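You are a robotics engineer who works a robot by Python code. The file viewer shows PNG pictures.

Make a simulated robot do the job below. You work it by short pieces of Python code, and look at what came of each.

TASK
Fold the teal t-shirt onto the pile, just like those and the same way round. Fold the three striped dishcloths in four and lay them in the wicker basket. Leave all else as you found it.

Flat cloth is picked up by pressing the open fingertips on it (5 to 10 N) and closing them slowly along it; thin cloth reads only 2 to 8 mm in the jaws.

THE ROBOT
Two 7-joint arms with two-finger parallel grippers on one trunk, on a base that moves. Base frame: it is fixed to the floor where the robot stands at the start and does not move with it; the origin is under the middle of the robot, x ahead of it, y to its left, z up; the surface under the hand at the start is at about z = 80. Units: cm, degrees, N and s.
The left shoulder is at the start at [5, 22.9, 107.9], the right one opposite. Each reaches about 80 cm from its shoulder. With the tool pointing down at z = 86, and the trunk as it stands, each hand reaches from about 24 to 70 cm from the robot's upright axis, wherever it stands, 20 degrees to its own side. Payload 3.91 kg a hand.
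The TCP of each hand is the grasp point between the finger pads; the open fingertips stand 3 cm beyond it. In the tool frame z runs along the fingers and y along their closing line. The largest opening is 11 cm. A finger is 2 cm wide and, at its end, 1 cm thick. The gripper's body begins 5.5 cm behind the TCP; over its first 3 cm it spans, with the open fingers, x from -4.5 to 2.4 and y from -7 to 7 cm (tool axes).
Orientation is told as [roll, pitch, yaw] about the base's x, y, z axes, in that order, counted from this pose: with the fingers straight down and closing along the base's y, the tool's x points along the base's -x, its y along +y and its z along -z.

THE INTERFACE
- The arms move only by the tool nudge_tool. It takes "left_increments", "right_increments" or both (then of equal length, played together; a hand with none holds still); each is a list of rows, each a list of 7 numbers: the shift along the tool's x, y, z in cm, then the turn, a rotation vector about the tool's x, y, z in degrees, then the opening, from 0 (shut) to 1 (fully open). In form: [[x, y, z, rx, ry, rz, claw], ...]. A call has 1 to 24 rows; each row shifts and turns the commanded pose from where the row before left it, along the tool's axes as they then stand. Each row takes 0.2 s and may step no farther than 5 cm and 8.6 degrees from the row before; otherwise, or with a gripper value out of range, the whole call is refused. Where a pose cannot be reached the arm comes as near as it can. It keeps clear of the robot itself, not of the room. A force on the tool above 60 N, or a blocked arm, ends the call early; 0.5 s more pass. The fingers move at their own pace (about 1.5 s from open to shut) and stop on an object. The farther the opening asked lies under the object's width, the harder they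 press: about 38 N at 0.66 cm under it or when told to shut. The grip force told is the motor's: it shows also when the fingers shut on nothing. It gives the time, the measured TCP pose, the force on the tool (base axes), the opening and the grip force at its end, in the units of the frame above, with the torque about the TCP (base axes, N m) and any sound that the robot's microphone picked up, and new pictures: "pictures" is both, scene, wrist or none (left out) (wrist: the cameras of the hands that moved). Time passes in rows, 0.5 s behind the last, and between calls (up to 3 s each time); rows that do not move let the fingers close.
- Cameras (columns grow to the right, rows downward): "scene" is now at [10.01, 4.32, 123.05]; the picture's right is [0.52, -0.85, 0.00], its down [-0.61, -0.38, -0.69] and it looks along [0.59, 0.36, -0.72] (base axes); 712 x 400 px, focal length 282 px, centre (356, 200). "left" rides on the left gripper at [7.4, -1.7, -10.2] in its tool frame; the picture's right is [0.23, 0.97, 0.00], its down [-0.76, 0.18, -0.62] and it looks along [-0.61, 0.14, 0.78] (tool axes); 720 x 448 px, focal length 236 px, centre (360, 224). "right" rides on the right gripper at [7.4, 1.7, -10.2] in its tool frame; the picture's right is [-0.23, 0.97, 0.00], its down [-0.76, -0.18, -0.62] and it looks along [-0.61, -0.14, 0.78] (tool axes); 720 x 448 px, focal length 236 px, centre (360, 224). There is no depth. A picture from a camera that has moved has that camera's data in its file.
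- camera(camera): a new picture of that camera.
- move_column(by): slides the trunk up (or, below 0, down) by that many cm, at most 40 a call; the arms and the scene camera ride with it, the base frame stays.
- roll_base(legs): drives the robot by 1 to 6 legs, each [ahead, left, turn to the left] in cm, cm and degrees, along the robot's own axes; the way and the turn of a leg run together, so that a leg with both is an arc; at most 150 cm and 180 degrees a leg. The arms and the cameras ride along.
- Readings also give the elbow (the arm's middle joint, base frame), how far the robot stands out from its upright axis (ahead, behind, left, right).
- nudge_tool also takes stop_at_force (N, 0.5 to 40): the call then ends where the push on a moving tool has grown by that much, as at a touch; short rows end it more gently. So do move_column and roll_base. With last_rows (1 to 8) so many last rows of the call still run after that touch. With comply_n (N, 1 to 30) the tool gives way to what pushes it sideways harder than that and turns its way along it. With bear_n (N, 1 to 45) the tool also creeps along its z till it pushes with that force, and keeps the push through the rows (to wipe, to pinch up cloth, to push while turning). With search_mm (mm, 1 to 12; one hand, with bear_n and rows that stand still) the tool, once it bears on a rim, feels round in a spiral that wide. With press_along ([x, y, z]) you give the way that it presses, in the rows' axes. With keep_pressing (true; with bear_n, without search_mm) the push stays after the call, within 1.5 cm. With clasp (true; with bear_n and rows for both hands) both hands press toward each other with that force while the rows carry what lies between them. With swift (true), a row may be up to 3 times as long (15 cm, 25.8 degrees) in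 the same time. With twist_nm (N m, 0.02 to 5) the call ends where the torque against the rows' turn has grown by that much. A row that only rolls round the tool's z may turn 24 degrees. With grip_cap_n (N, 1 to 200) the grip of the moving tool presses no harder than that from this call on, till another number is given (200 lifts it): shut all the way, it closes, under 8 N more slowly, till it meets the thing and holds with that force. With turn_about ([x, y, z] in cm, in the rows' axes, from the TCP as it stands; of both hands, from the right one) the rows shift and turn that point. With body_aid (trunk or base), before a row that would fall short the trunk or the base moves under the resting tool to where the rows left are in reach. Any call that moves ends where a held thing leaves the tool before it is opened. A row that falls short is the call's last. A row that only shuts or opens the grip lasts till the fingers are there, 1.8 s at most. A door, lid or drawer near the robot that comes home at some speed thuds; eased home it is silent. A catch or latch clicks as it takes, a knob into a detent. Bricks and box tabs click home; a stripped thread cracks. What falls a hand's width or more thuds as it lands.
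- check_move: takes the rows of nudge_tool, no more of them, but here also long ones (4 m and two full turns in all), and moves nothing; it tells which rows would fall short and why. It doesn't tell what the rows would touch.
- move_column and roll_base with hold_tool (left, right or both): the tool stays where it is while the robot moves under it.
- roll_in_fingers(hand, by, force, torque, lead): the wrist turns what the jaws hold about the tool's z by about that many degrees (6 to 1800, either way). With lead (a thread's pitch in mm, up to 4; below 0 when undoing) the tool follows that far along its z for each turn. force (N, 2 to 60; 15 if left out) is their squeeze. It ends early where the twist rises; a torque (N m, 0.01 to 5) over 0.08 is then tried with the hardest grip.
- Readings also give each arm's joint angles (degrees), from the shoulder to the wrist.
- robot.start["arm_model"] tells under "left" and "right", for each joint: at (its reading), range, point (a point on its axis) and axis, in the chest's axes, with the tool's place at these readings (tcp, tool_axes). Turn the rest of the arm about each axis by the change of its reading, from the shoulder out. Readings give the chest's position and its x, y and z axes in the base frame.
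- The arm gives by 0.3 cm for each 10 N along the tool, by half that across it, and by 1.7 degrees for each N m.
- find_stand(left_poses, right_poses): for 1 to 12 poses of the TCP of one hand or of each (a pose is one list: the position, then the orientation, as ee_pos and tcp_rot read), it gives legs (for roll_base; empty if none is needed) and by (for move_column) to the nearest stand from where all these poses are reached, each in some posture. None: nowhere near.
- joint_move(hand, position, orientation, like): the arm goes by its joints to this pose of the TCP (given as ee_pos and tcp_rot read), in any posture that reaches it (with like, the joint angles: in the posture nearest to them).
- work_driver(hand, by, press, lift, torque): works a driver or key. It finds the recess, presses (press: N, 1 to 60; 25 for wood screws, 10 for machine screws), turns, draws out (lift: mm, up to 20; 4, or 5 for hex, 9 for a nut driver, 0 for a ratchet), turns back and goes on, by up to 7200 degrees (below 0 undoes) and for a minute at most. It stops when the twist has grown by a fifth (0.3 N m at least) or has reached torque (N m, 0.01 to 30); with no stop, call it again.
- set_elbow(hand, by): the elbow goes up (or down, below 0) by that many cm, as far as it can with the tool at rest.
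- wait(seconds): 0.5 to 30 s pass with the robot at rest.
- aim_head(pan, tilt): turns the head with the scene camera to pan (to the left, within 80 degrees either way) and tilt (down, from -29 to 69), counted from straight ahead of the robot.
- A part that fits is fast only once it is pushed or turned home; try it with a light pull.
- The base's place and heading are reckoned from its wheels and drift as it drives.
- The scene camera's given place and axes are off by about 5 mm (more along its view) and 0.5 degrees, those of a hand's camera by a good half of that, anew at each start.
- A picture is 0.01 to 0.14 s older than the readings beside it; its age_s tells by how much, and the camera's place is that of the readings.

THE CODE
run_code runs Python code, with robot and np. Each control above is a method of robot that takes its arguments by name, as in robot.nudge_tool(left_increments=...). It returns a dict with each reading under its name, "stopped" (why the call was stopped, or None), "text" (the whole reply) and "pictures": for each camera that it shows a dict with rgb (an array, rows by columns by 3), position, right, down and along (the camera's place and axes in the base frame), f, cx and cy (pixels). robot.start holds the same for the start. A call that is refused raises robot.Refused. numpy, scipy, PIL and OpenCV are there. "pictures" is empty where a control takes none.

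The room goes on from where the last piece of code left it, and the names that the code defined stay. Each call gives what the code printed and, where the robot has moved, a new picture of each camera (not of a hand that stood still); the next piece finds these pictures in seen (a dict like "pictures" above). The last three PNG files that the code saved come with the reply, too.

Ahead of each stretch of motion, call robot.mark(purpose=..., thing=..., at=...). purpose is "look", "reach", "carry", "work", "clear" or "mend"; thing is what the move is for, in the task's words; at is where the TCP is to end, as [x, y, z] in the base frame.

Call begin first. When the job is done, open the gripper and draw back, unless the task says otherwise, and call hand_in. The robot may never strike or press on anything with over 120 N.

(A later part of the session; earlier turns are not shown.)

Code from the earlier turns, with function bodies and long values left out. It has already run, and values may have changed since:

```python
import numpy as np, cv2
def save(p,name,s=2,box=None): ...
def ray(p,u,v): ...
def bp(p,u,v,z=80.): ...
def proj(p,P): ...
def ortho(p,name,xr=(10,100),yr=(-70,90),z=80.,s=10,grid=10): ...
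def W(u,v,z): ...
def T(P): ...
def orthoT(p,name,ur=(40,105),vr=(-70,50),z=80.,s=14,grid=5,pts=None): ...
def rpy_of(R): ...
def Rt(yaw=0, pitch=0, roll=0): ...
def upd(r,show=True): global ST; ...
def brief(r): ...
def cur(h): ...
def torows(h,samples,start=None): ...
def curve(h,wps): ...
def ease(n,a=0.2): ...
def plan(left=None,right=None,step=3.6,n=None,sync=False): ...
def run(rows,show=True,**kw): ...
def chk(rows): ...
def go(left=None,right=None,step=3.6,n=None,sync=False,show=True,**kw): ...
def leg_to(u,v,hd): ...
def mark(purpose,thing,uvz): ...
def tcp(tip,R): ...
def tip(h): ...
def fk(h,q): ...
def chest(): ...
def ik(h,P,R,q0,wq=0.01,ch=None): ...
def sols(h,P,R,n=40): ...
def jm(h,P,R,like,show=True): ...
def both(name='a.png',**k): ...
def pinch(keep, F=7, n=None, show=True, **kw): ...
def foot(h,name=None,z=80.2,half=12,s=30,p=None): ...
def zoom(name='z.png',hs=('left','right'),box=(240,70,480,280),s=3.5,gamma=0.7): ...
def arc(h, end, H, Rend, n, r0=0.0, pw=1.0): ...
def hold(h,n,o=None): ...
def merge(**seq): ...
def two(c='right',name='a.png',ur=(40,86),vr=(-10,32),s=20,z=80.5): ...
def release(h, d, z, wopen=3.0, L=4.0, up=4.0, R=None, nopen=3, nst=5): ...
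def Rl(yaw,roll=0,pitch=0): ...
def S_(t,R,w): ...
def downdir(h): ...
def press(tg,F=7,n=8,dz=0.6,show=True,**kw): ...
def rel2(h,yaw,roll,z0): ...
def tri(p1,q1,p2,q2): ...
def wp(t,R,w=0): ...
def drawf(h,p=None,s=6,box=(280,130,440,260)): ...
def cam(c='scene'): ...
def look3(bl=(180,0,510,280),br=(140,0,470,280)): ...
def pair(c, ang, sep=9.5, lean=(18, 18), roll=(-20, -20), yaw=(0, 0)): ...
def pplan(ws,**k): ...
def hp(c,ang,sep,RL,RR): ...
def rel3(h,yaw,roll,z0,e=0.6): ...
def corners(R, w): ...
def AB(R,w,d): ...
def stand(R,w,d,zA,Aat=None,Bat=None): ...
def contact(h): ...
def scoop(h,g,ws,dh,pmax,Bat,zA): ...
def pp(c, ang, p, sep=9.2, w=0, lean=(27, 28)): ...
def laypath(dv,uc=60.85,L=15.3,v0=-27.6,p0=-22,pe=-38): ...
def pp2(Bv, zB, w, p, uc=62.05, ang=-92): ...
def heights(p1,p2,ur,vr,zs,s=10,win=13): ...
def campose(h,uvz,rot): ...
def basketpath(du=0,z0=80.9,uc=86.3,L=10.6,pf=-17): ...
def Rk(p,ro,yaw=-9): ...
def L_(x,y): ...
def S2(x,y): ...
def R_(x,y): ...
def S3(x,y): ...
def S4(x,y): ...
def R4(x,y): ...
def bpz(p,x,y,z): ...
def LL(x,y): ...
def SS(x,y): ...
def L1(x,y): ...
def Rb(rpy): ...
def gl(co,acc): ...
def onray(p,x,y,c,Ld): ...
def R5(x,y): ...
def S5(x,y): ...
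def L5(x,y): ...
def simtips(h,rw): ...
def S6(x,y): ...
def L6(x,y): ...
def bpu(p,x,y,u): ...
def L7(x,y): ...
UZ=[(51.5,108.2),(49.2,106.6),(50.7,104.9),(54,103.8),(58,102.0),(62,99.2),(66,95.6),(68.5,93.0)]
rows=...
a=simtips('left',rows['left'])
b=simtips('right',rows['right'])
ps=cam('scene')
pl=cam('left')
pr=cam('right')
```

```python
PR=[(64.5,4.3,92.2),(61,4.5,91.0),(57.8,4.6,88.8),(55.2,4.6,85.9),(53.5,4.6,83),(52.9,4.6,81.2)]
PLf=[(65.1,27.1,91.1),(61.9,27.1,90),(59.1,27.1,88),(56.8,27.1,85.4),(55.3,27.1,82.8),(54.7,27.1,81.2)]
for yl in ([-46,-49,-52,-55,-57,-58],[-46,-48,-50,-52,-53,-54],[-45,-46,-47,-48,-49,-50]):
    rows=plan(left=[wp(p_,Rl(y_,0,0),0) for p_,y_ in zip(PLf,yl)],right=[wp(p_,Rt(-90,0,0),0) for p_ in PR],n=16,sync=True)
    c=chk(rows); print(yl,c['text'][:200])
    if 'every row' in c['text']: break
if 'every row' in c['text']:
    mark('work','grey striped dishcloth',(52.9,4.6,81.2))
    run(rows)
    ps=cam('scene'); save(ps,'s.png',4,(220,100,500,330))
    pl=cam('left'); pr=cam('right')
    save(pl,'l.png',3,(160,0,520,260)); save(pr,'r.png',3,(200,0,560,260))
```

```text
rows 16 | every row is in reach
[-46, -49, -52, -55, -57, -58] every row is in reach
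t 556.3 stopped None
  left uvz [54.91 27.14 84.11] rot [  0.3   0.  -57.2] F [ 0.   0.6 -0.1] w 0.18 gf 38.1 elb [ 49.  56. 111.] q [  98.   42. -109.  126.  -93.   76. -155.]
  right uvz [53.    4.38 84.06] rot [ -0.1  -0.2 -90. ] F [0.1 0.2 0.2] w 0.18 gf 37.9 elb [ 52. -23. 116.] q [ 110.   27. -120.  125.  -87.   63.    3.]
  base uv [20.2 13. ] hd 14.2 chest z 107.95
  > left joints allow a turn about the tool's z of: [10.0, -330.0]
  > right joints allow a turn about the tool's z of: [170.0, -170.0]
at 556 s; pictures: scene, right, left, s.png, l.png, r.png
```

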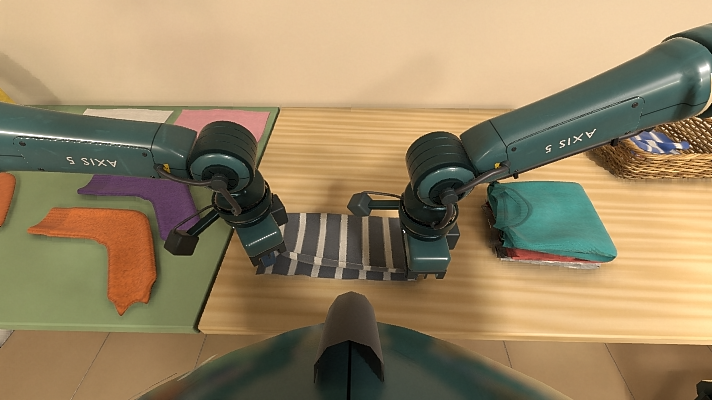

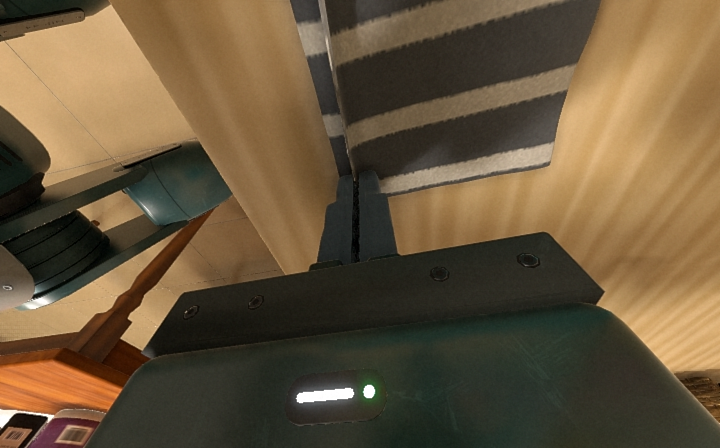

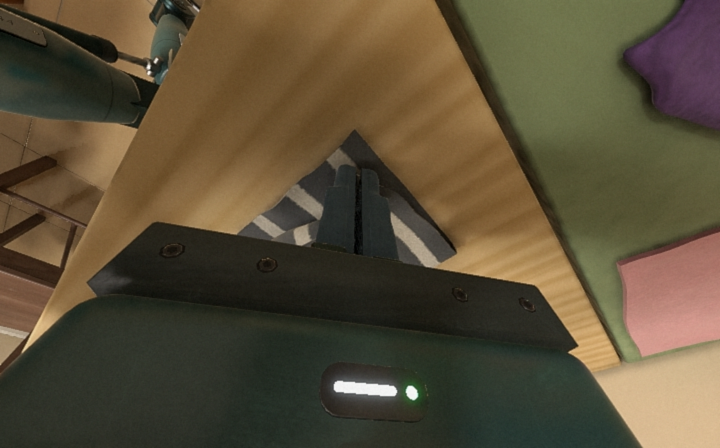

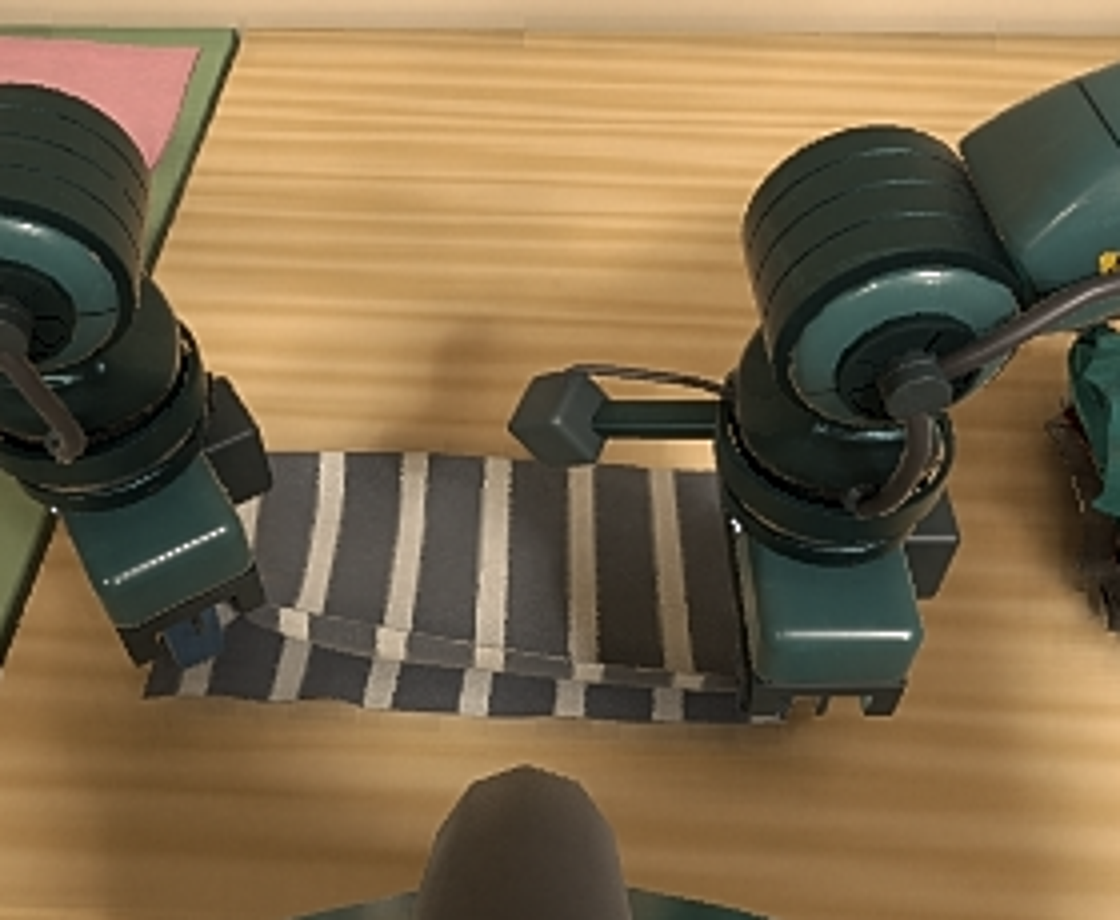

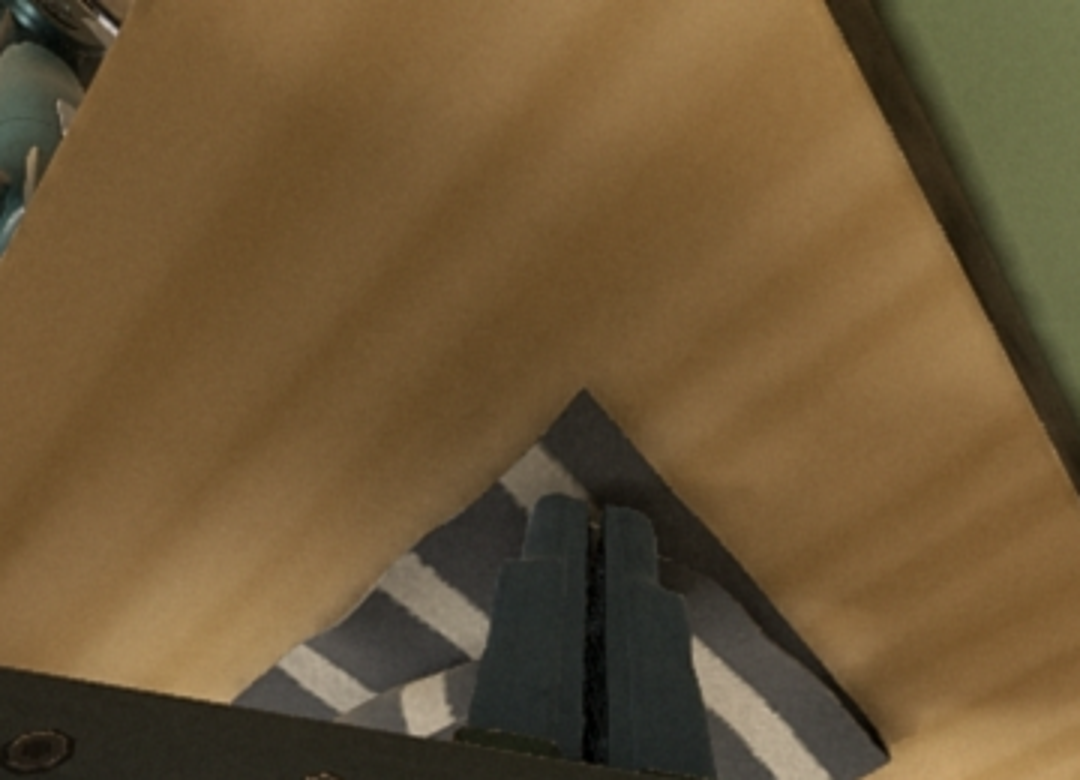

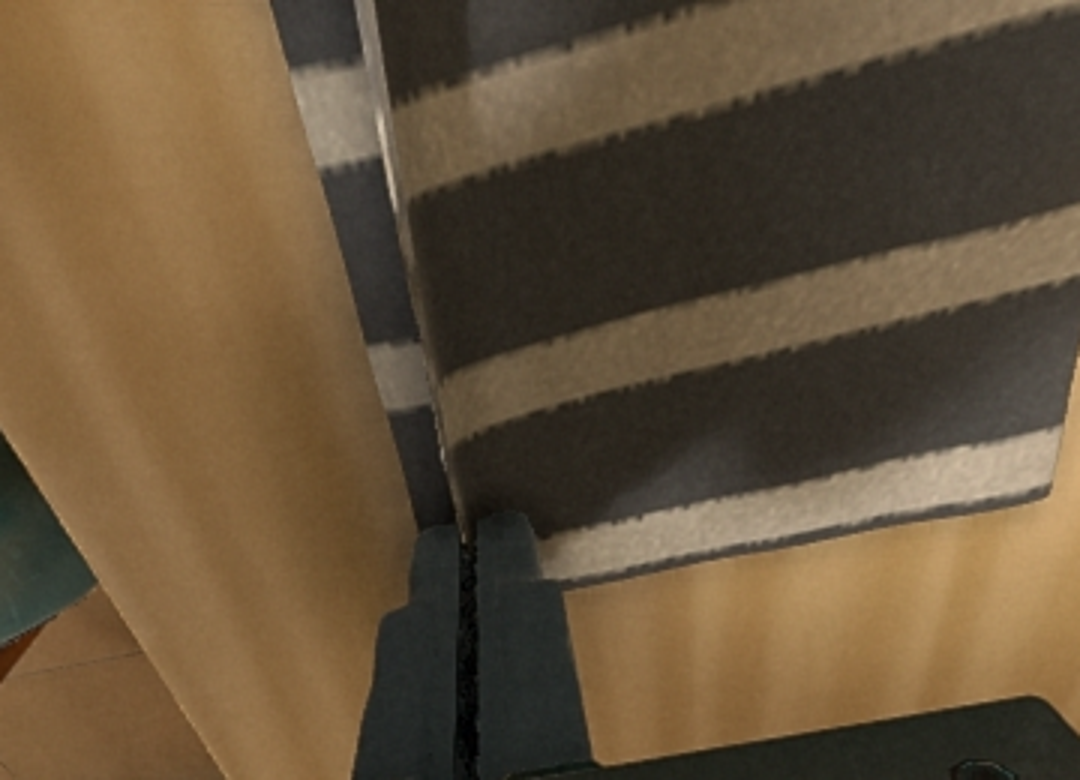

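```python
rl=release('left',(-1,0.1),81.05,wopen=2.2,L=1.8,up=5,nst=2)
rr=release('right',(-1,0),81.05,wopen=2.2,L=0.8,up=5,nst=2)
rows={'left':rl,'right':rr}
c=chk(rows); print(c['text'][:300])
if 'every row' in c['text']:
    mark('clear','grey striped dishcloth',(50,4.4,86))
    run(rows)
    ps=cam('scene'); save(ps,'s.png',4,(220,100,500,330))
    pl=cam('left'); pr=cam('right')
    orthoT(pl,'l.png',(46,72),(8,36),z=80.4,s=32,grid=2); orthoT(pr,'r.png',(46,72),(-4,22),z=80.4,s=32,grid=2)
```

```text
rows 8 | every row is in reach
every row is in reach
t 558.4 stopped None
  left uvz [50.89 27.63 89.05] rot [  0.3   0.1 -57.2] F [ 0.1  0.6 -0.3] w 2.26 gf 0.0 elb [ 47.  57. 113.] q [ 104.   46. -104.  135.  -86.   81. -150.]
  right uvz [49.92  4.35 89.1 ] rot [  0.   -0.2 -90.1] F [0.2 0.1 0.3] w 2.22 gf 0.0 elb [ 51. -24. 119.] q [ 116.   30. -114.  132.  -80.   68.    6.]
  base uv [20.2 13. ] hd 14.2 chest z 107.95
  > left joints allow a turn about the tool's z of: [20.0, -320.0]
  > right joints allow a turn about the tool's z of: [200.0, -180.0]
at 558 s; pictures: scene, right, left, s.png, l.png, r.png
```

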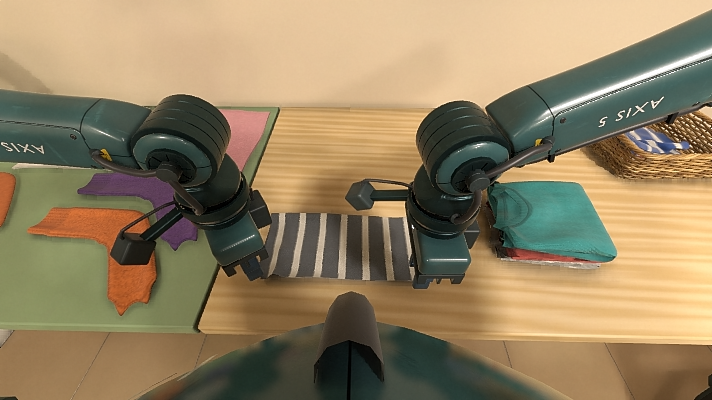

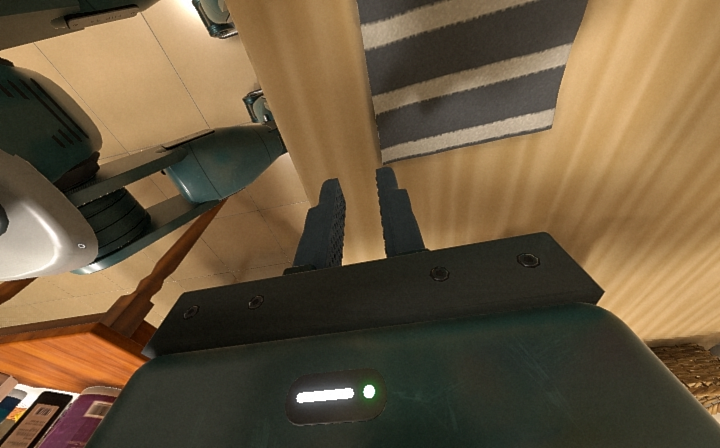

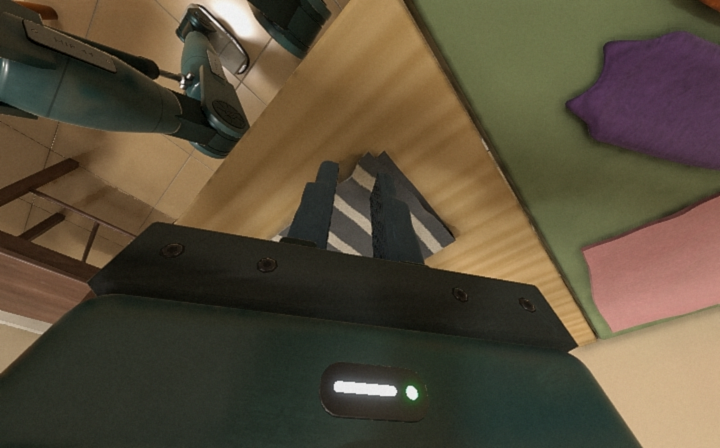

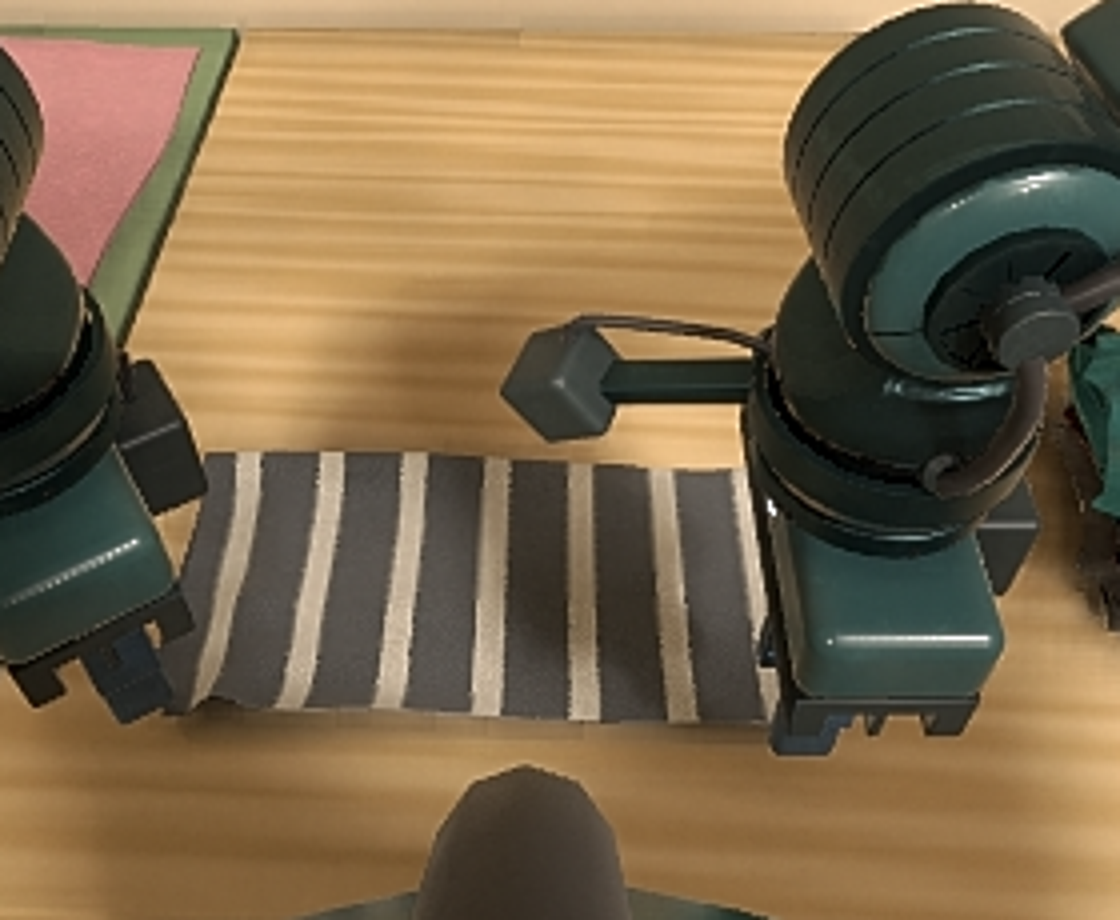

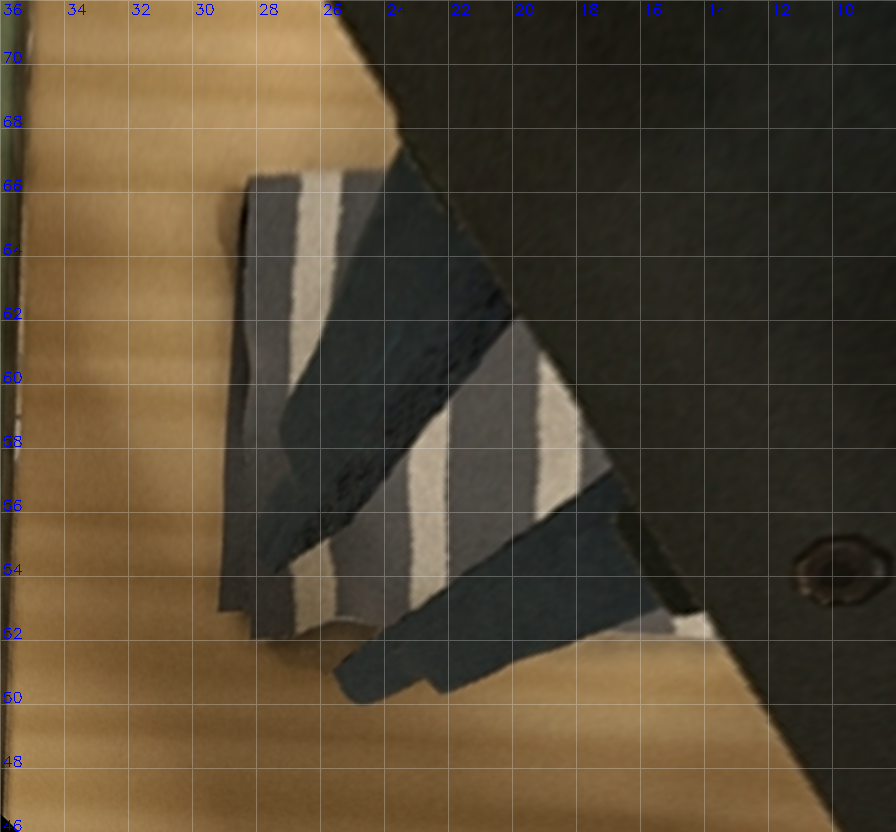

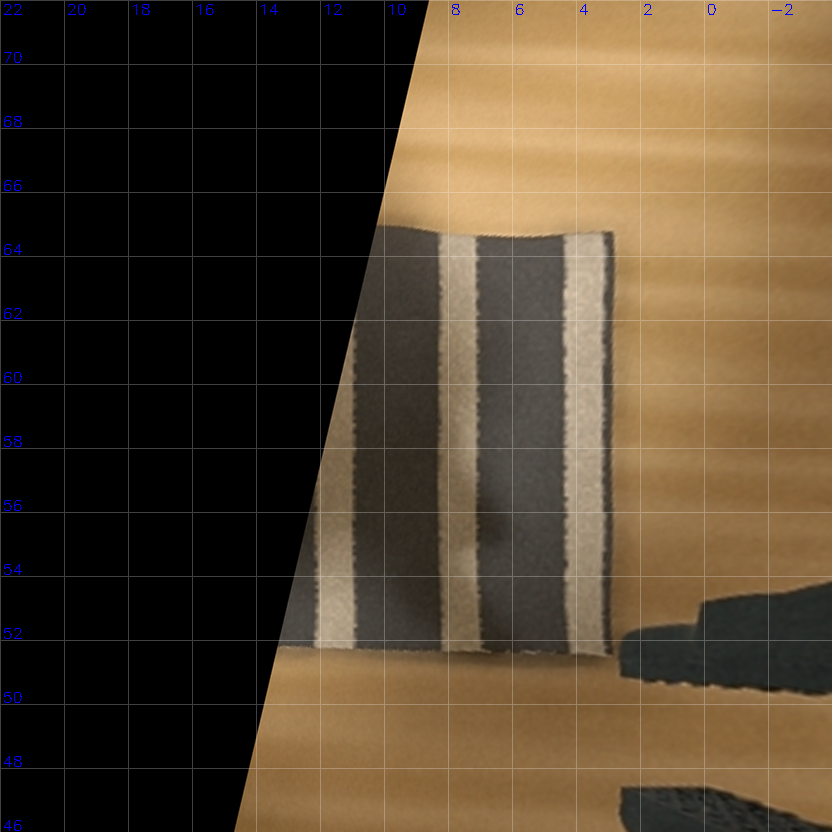

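```python
RG2=Rl(0,4,0)
mark('reach','grey striped dishcloth',(59.1,3.9,83.5))
rows=plan(left=[wp((52,37,95),Rl(-35,0,0),2.6),wp((56,50,100),Rl(-5,0,0),3)],right=[wp((54.5,4.1,86.5),Rl(-45,2,0),2.7),wp((59.1,3.9,83.6),RG2,3.0)],n=14)
print([np.round(np.linalg.norm(np.array(rows[h])[:,3:6],axis=1).max(),1) for h in rows])
c=chk(rows); print(c['text'][:300])
if 'every row' in c['text']:
    run(rows)
    foot('right','r.png',z=80.3,half=10,s=40)
    ps=cam('scene'); orthoT(ps,'o.png',(46,72),(-2,34),z=80.3,s=28,grid=2)
```

```text
[np.float64(4.4), np.float64(7.5)]
rows 14 | every row is in reach
every row is in reach
t 561.6 stopped None
  left uvz [ 56.08  49.95 103.  ] rot [ 0.1  0.  -5.3] F [0.3 0.8 0.1] w 2.85 gf 0.0 elb [ 32.  66. 112.] q [ 123.   77.  -99.  114.  -74.  108. -148.]
  right uvz [59.19  3.68 86.62] rot [ 3.8 -0.1 -0. ] F [0.4 0.3 0.2] w 2.81 gf 0.0 elb [ 51. -25. 114.] q [ 106.   33. -112.  115.  -83.   68. -102.]
  base uv [20.2 13. ] hd 14.2 chest z 107.83
  > left joints allow a turn about the tool's z of: [20.0, -320.0]
  > right joints allow a turn about the tool's z of: [290.0, -70.0]
at 562 s; pictures: scene, right, left, r.png, o.png
```

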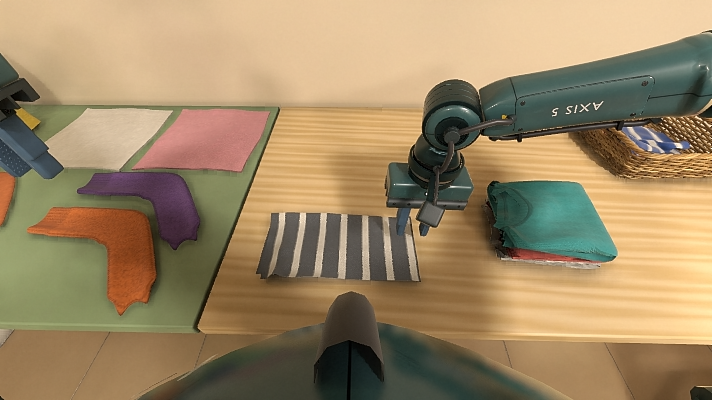

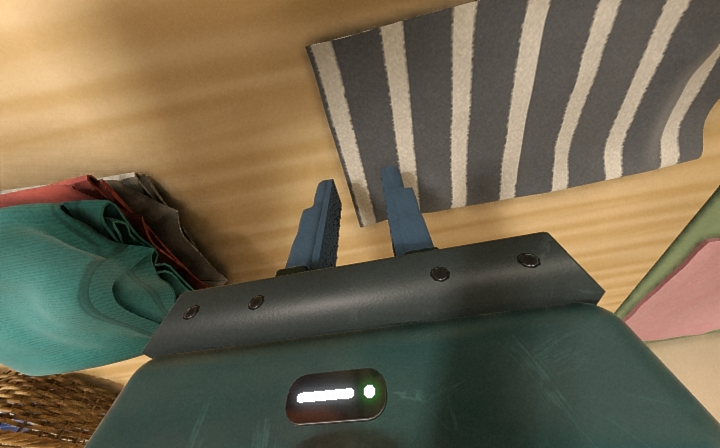

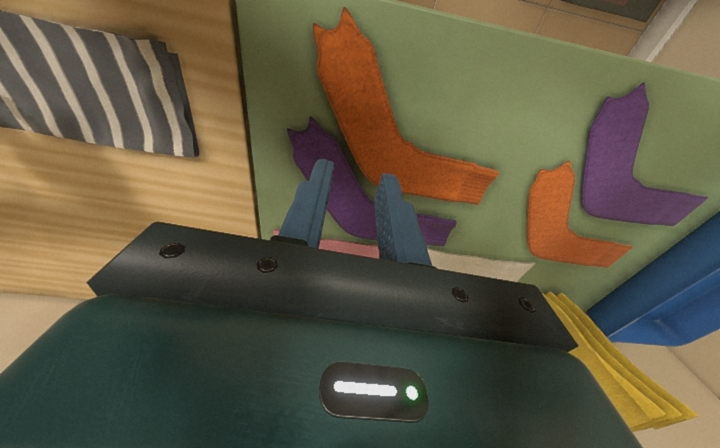

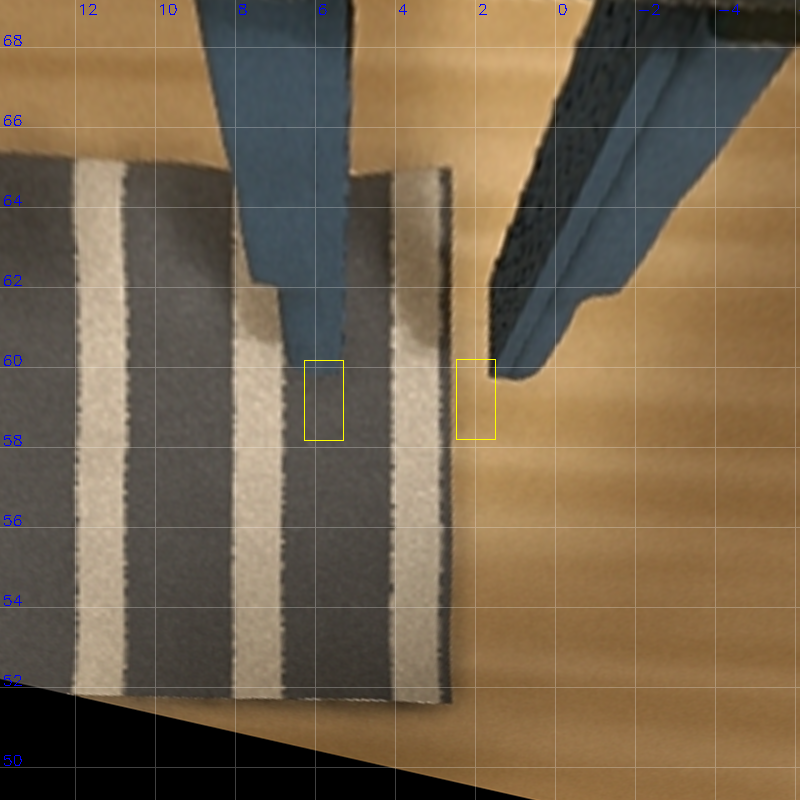

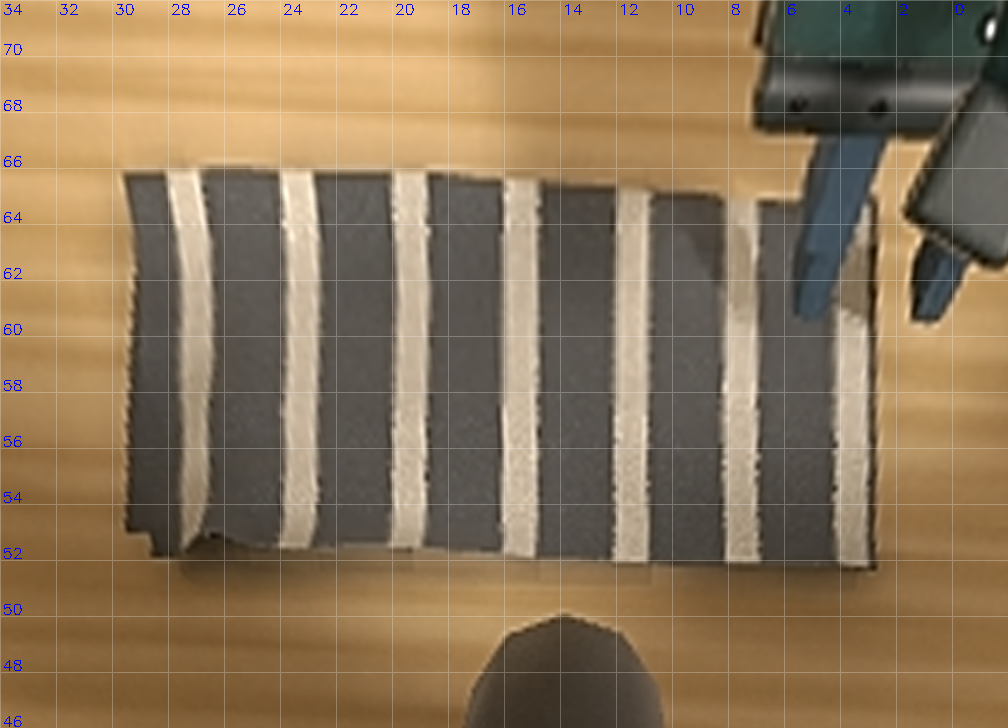

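```python
mark('reach','grey striped dishcloth',(59.1,3.5,80.7))
go(right=[wp((59.1,3.5,80.7),RG2,2.81)],step=1.6,show=False)
press({'right':None},F=6,n=5,dz=0.55,show=False)
pinch({'right':(0,1)},F=6)
pr=cam('right'); save(pr,'r.png',3,(220,20,560,280))
ps=cam('scene'); save(ps,'s.png',6,(340,180,470,300))
print(tip('right'))
```

```text
t 570.4 stopped None
  left uvz [ 56.03  49.93 103.03] rot [ 0.1 -0.1 -5.4] F [0.2 0.5 0.1] w 2.85 gf 0.0 elb [ 32.  66. 112.] q [ 123.   77.  -99.  114.  -74.  108. -148.]
  right uvz [59.07  4.45 83.31] rot [ 4.1 -0.3 -0.2] F [-0.7 -1.   7. ] w 0.26 gf 4.5 elb [ 52. -24. 113.] q [ 102.   31. -114.  114.  -88.   66. -100.]
  base uv [20.2 13. ] hd 14.2 chest z 107.84
  > right joints allow a turn about the tool's z of: [270.0, -70.0]
[59.08801444  4.66595239 80.31771867]
at 570 s; pictures: scene, right, r.png, s.png
```

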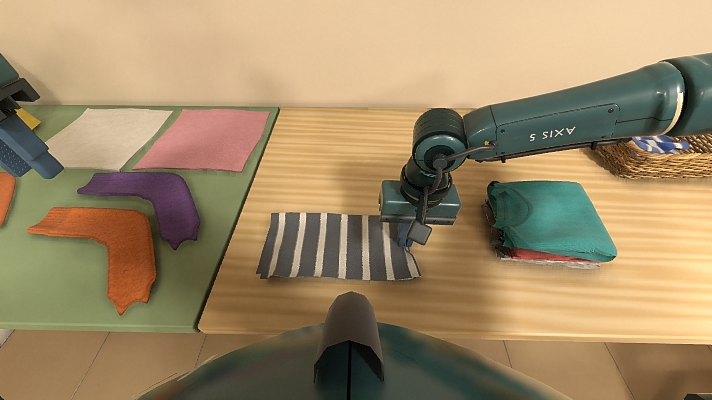

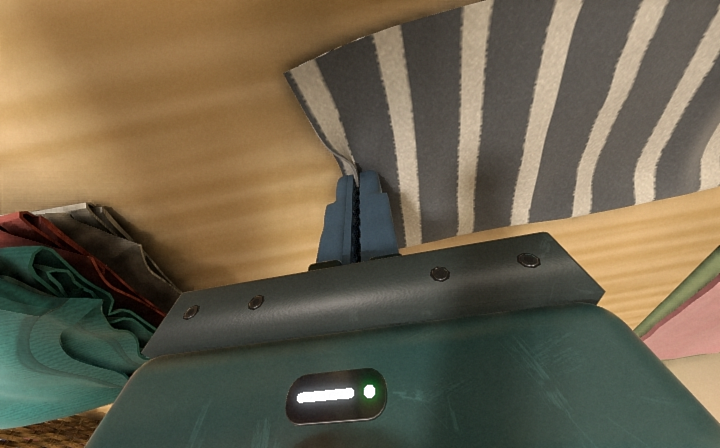

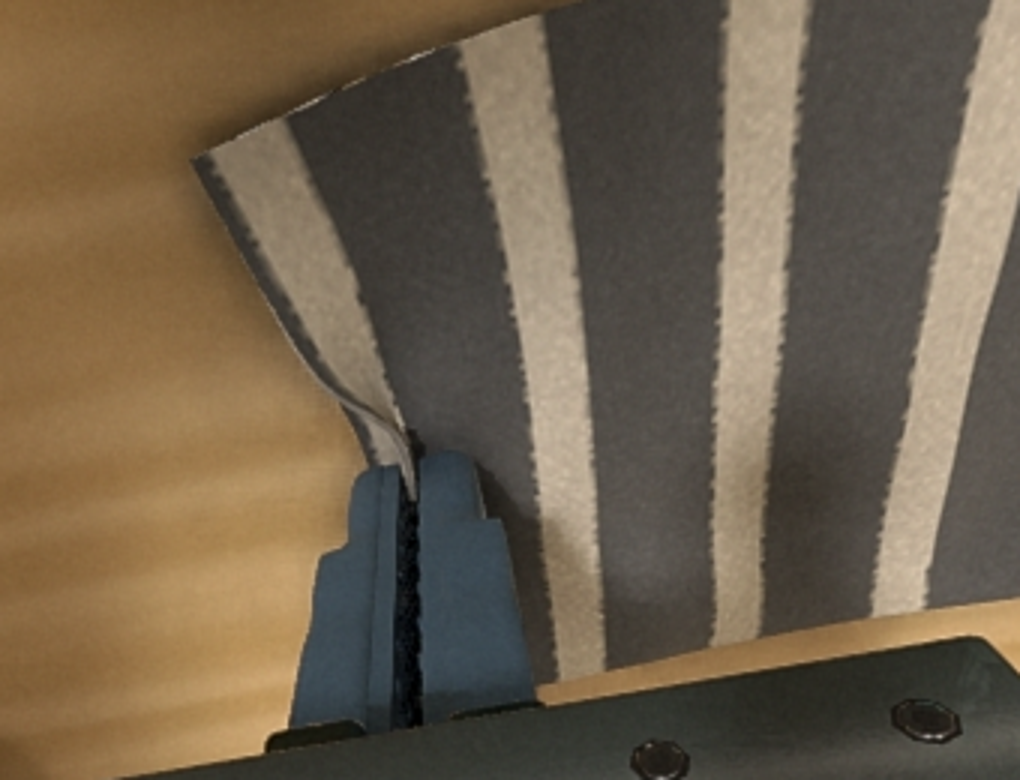

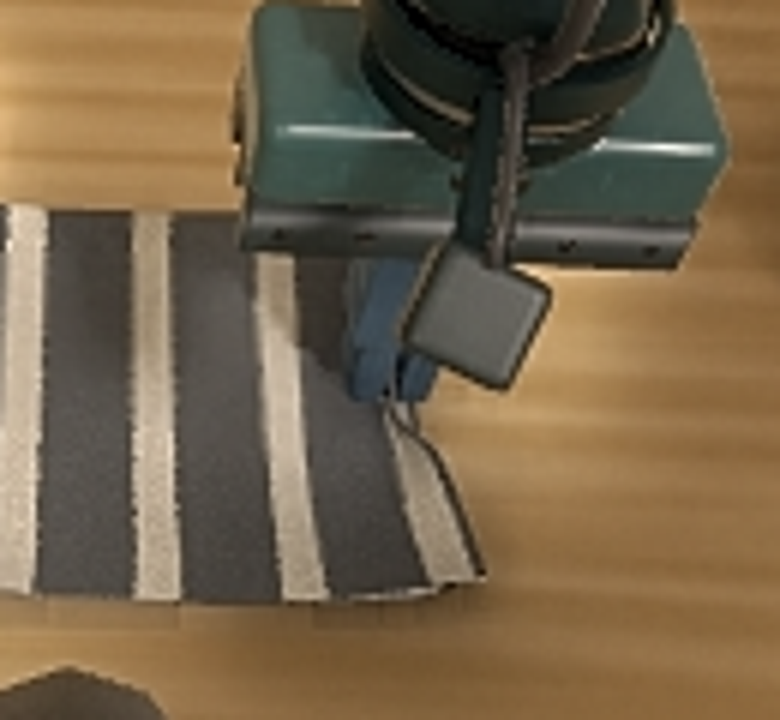

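```python
r=robot.camera(camera='right'); print(r['text'][:600])
save(pr,'r.png',10,(300,110,400,210))
pl=cam('left'); save(pl,'l.png',2)
```

```text
taken
at 570 s; pictures: r.png, l.png
```

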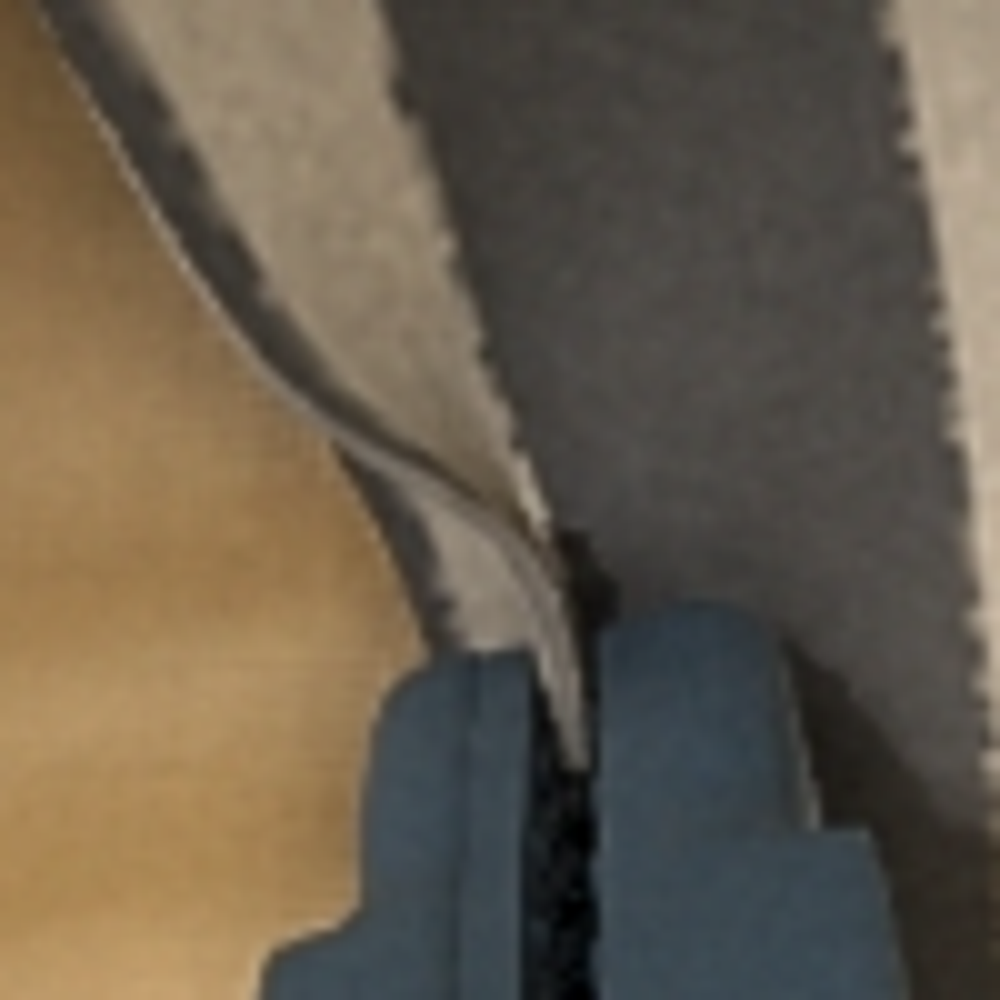

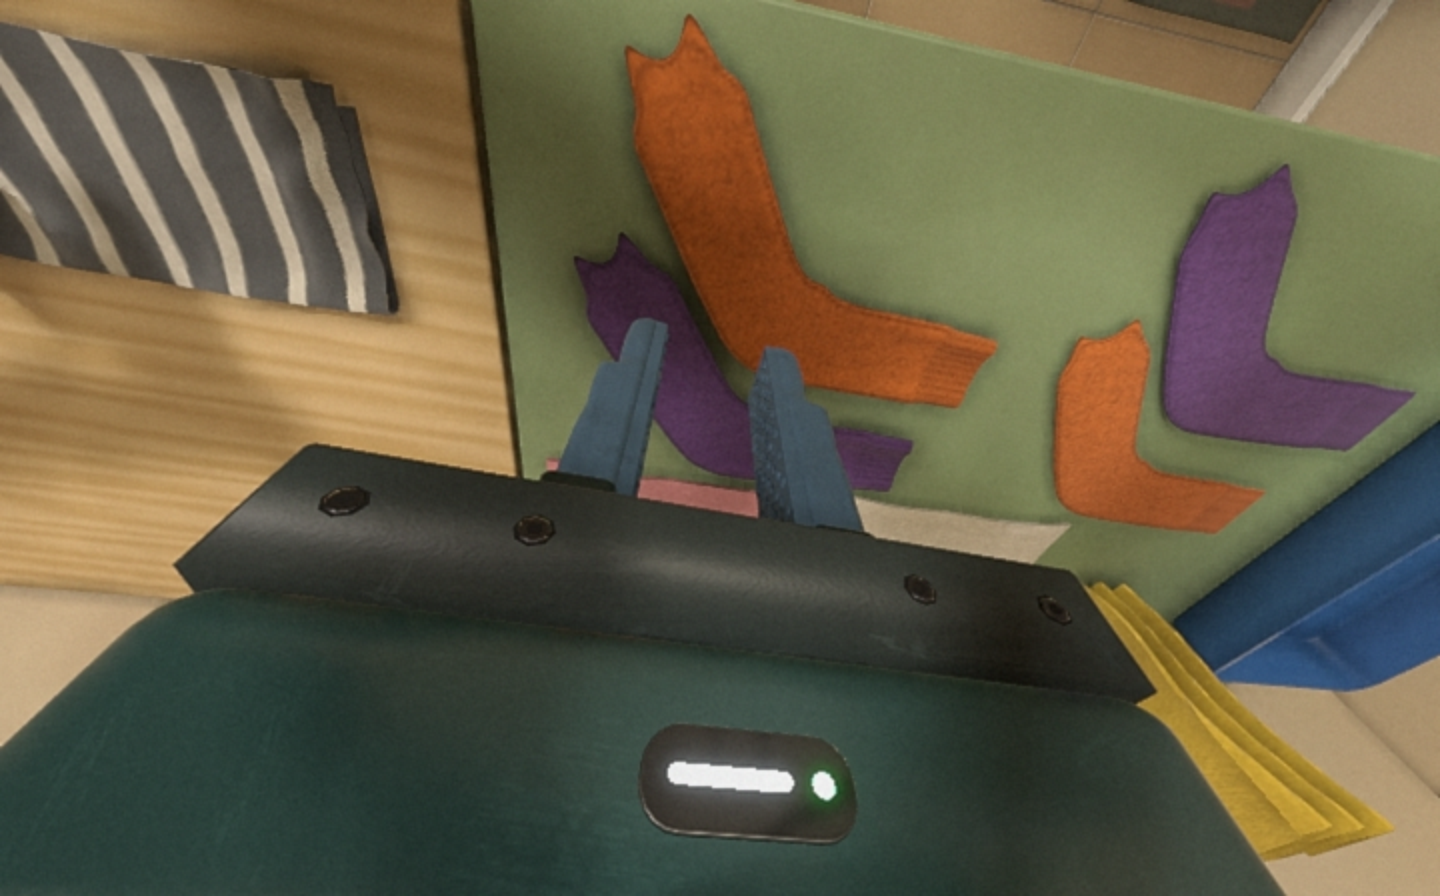

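```python
mark('mend','grey striped dishcloth',(59.1,3.6,80.8))
RG3=Rl(0,6.5,0)
sm=[S_((59.1,4.65,81.0),Rl(0,4,0),0.3),S_((59.1,4.2,81.3),Rl(0,5,0),1.3),S_((59.1,3.8,81.5),Rl(0,6,0),2.3),S_((59.1,3.55,81.6),RG3,3.2),S_((59.1,3.5,81.6),RG3,3.2)]
run({'right':torows('right',sm)})
foot('right','r.png',z=80.3,half=8,s=50)
pr=cam('right'); save(pr,'r2.png',3,(220,20,560,280))
```

```text
t 571.5 stopped None
  left uvz [ 56.07  49.92 103.03] rot [ 0.1 -0.1 -5.4] F [0.2 0.5 0. ] w 2.85 gf 0.0 elb [ 32.  66. 112.] q [ 123.   77.  -99.  114.  -74.  108. -148.]
  right uvz [59.09  3.2  84.38] rot [6.5 0.1 0.1] F [-0.   0.4  0. ] w 3.26 gf 0.2 elb [ 51. -26. 113.] q [ 102.   36. -113.  116.  -86.   65. -103.]
  base uv [20.2 13. ] hd 14.2 chest z 107.83
  > right joints allow a turn about the tool's z of: [290.0, -70.0]
at 572 s; pictures: scene, right, r.png, r2.png
```

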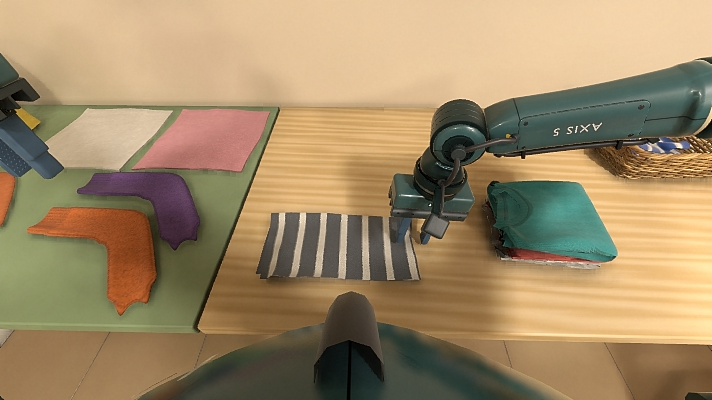

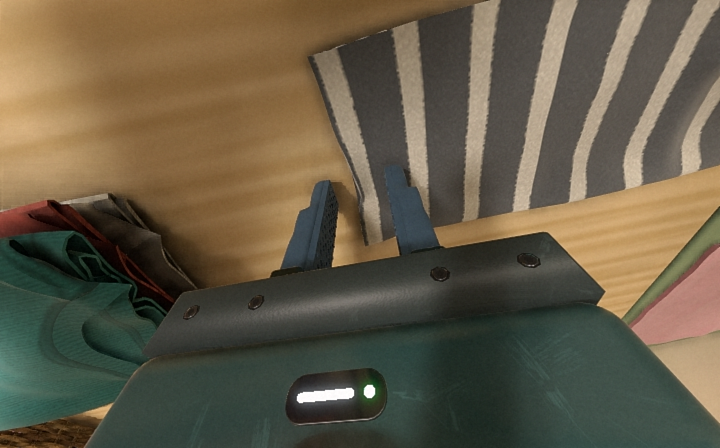

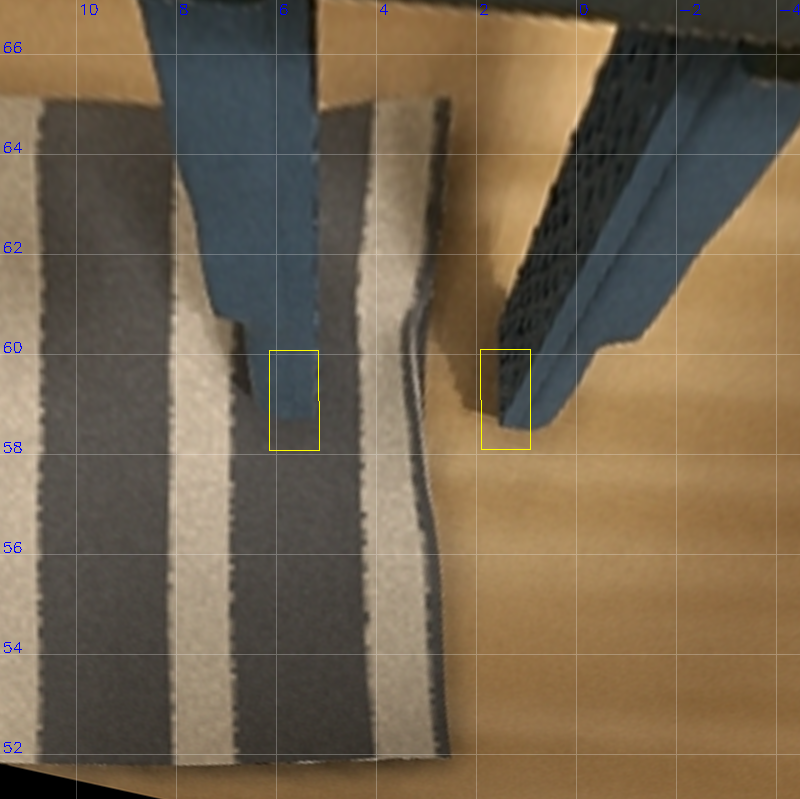

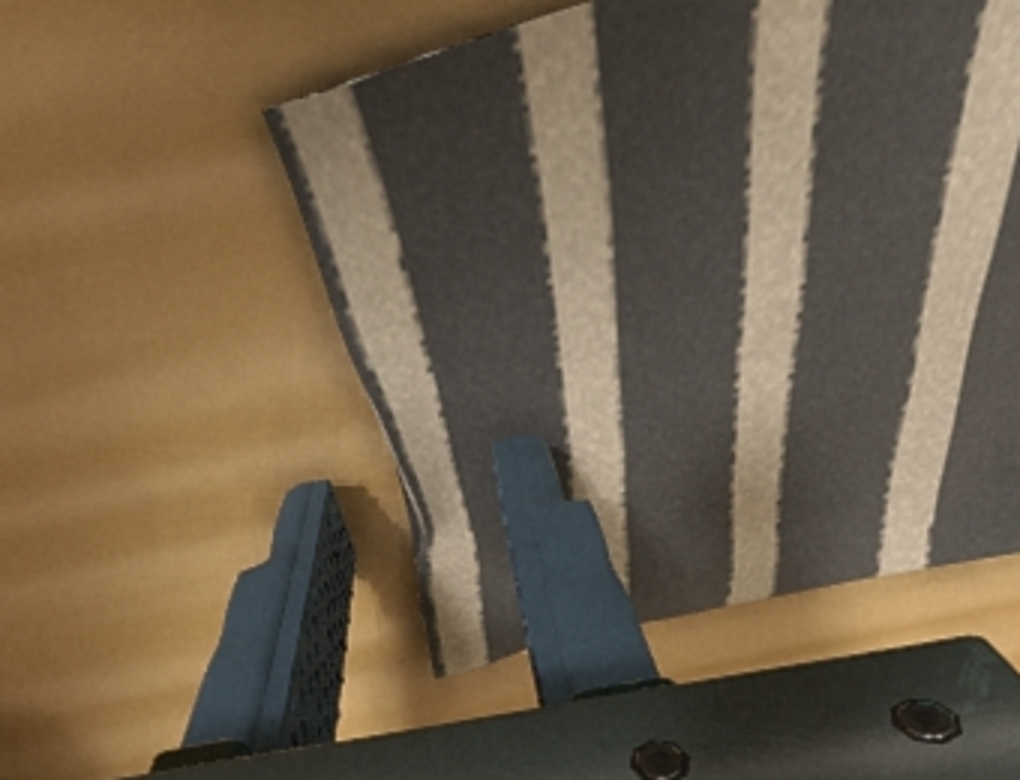

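```python
go(right=[wp((59.1,4.05,80.8),RG3,3.26)],n=2,show=False)
press({'right':None},F=6,n=5,dz=0.55)
pinch({'right':(0,1)},F=6)
pr=cam('right'); save(pr,'r.png',6,(260,40,440,220))
print(tip('right'))
```

```text
t 573.5 stopped None
  left uvz [ 56.04  49.94 103.  ] rot [ 0.1 -0.1 -5.4] F [ 0.4  0.6 -0.3] w 2.85 gf 0.0 elb [ 32.  66. 112.] q [ 123.   77.  -99.  114.  -74.  108. -148.]
  right uvz [59.06  3.77 83.37] rot [6.2 0.1 0.1] F [-0.4  0.1  4.8] w 3.26 gf 0.0 elb [ 52. -26. 112.] q [ 101.   34. -113.  115.  -87.   65. -102.]
  base uv [20.2 13. ] hd 14.2 chest z 107.83
  > right joints allow a turn about the tool's z of: [270.0, -70.0]
t 575.9 stopped None
  left uvz [ 56.05  49.94 103.  ] rot [ 0.1 -0.1 -5.4] F [ 0.4  0.9 -0.2] w 2.85 gf 0.1 elb [ 32.  66. 112.] q [ 123.   77.  -99.  114.  -74.  108. -148.]
  right uvz [59.21  5.27 83.71] rot [ 6.9 -0.1 -0.2] F [1.7 1.6 7.9] w 0.3 gf 37.5 elb [ 52. -25. 112.] q [ 101.   32. -112.  114.  -87.   64. -100.]
  base uv [20.2 13. ] hd 14.2 chest z 107.83
  > right joints allow a turn about the tool's z of: [270.0, -70.0]
[59.22063165  5.631767   80.73173251]
at 576 s; pictures: scene, right, r.png
```

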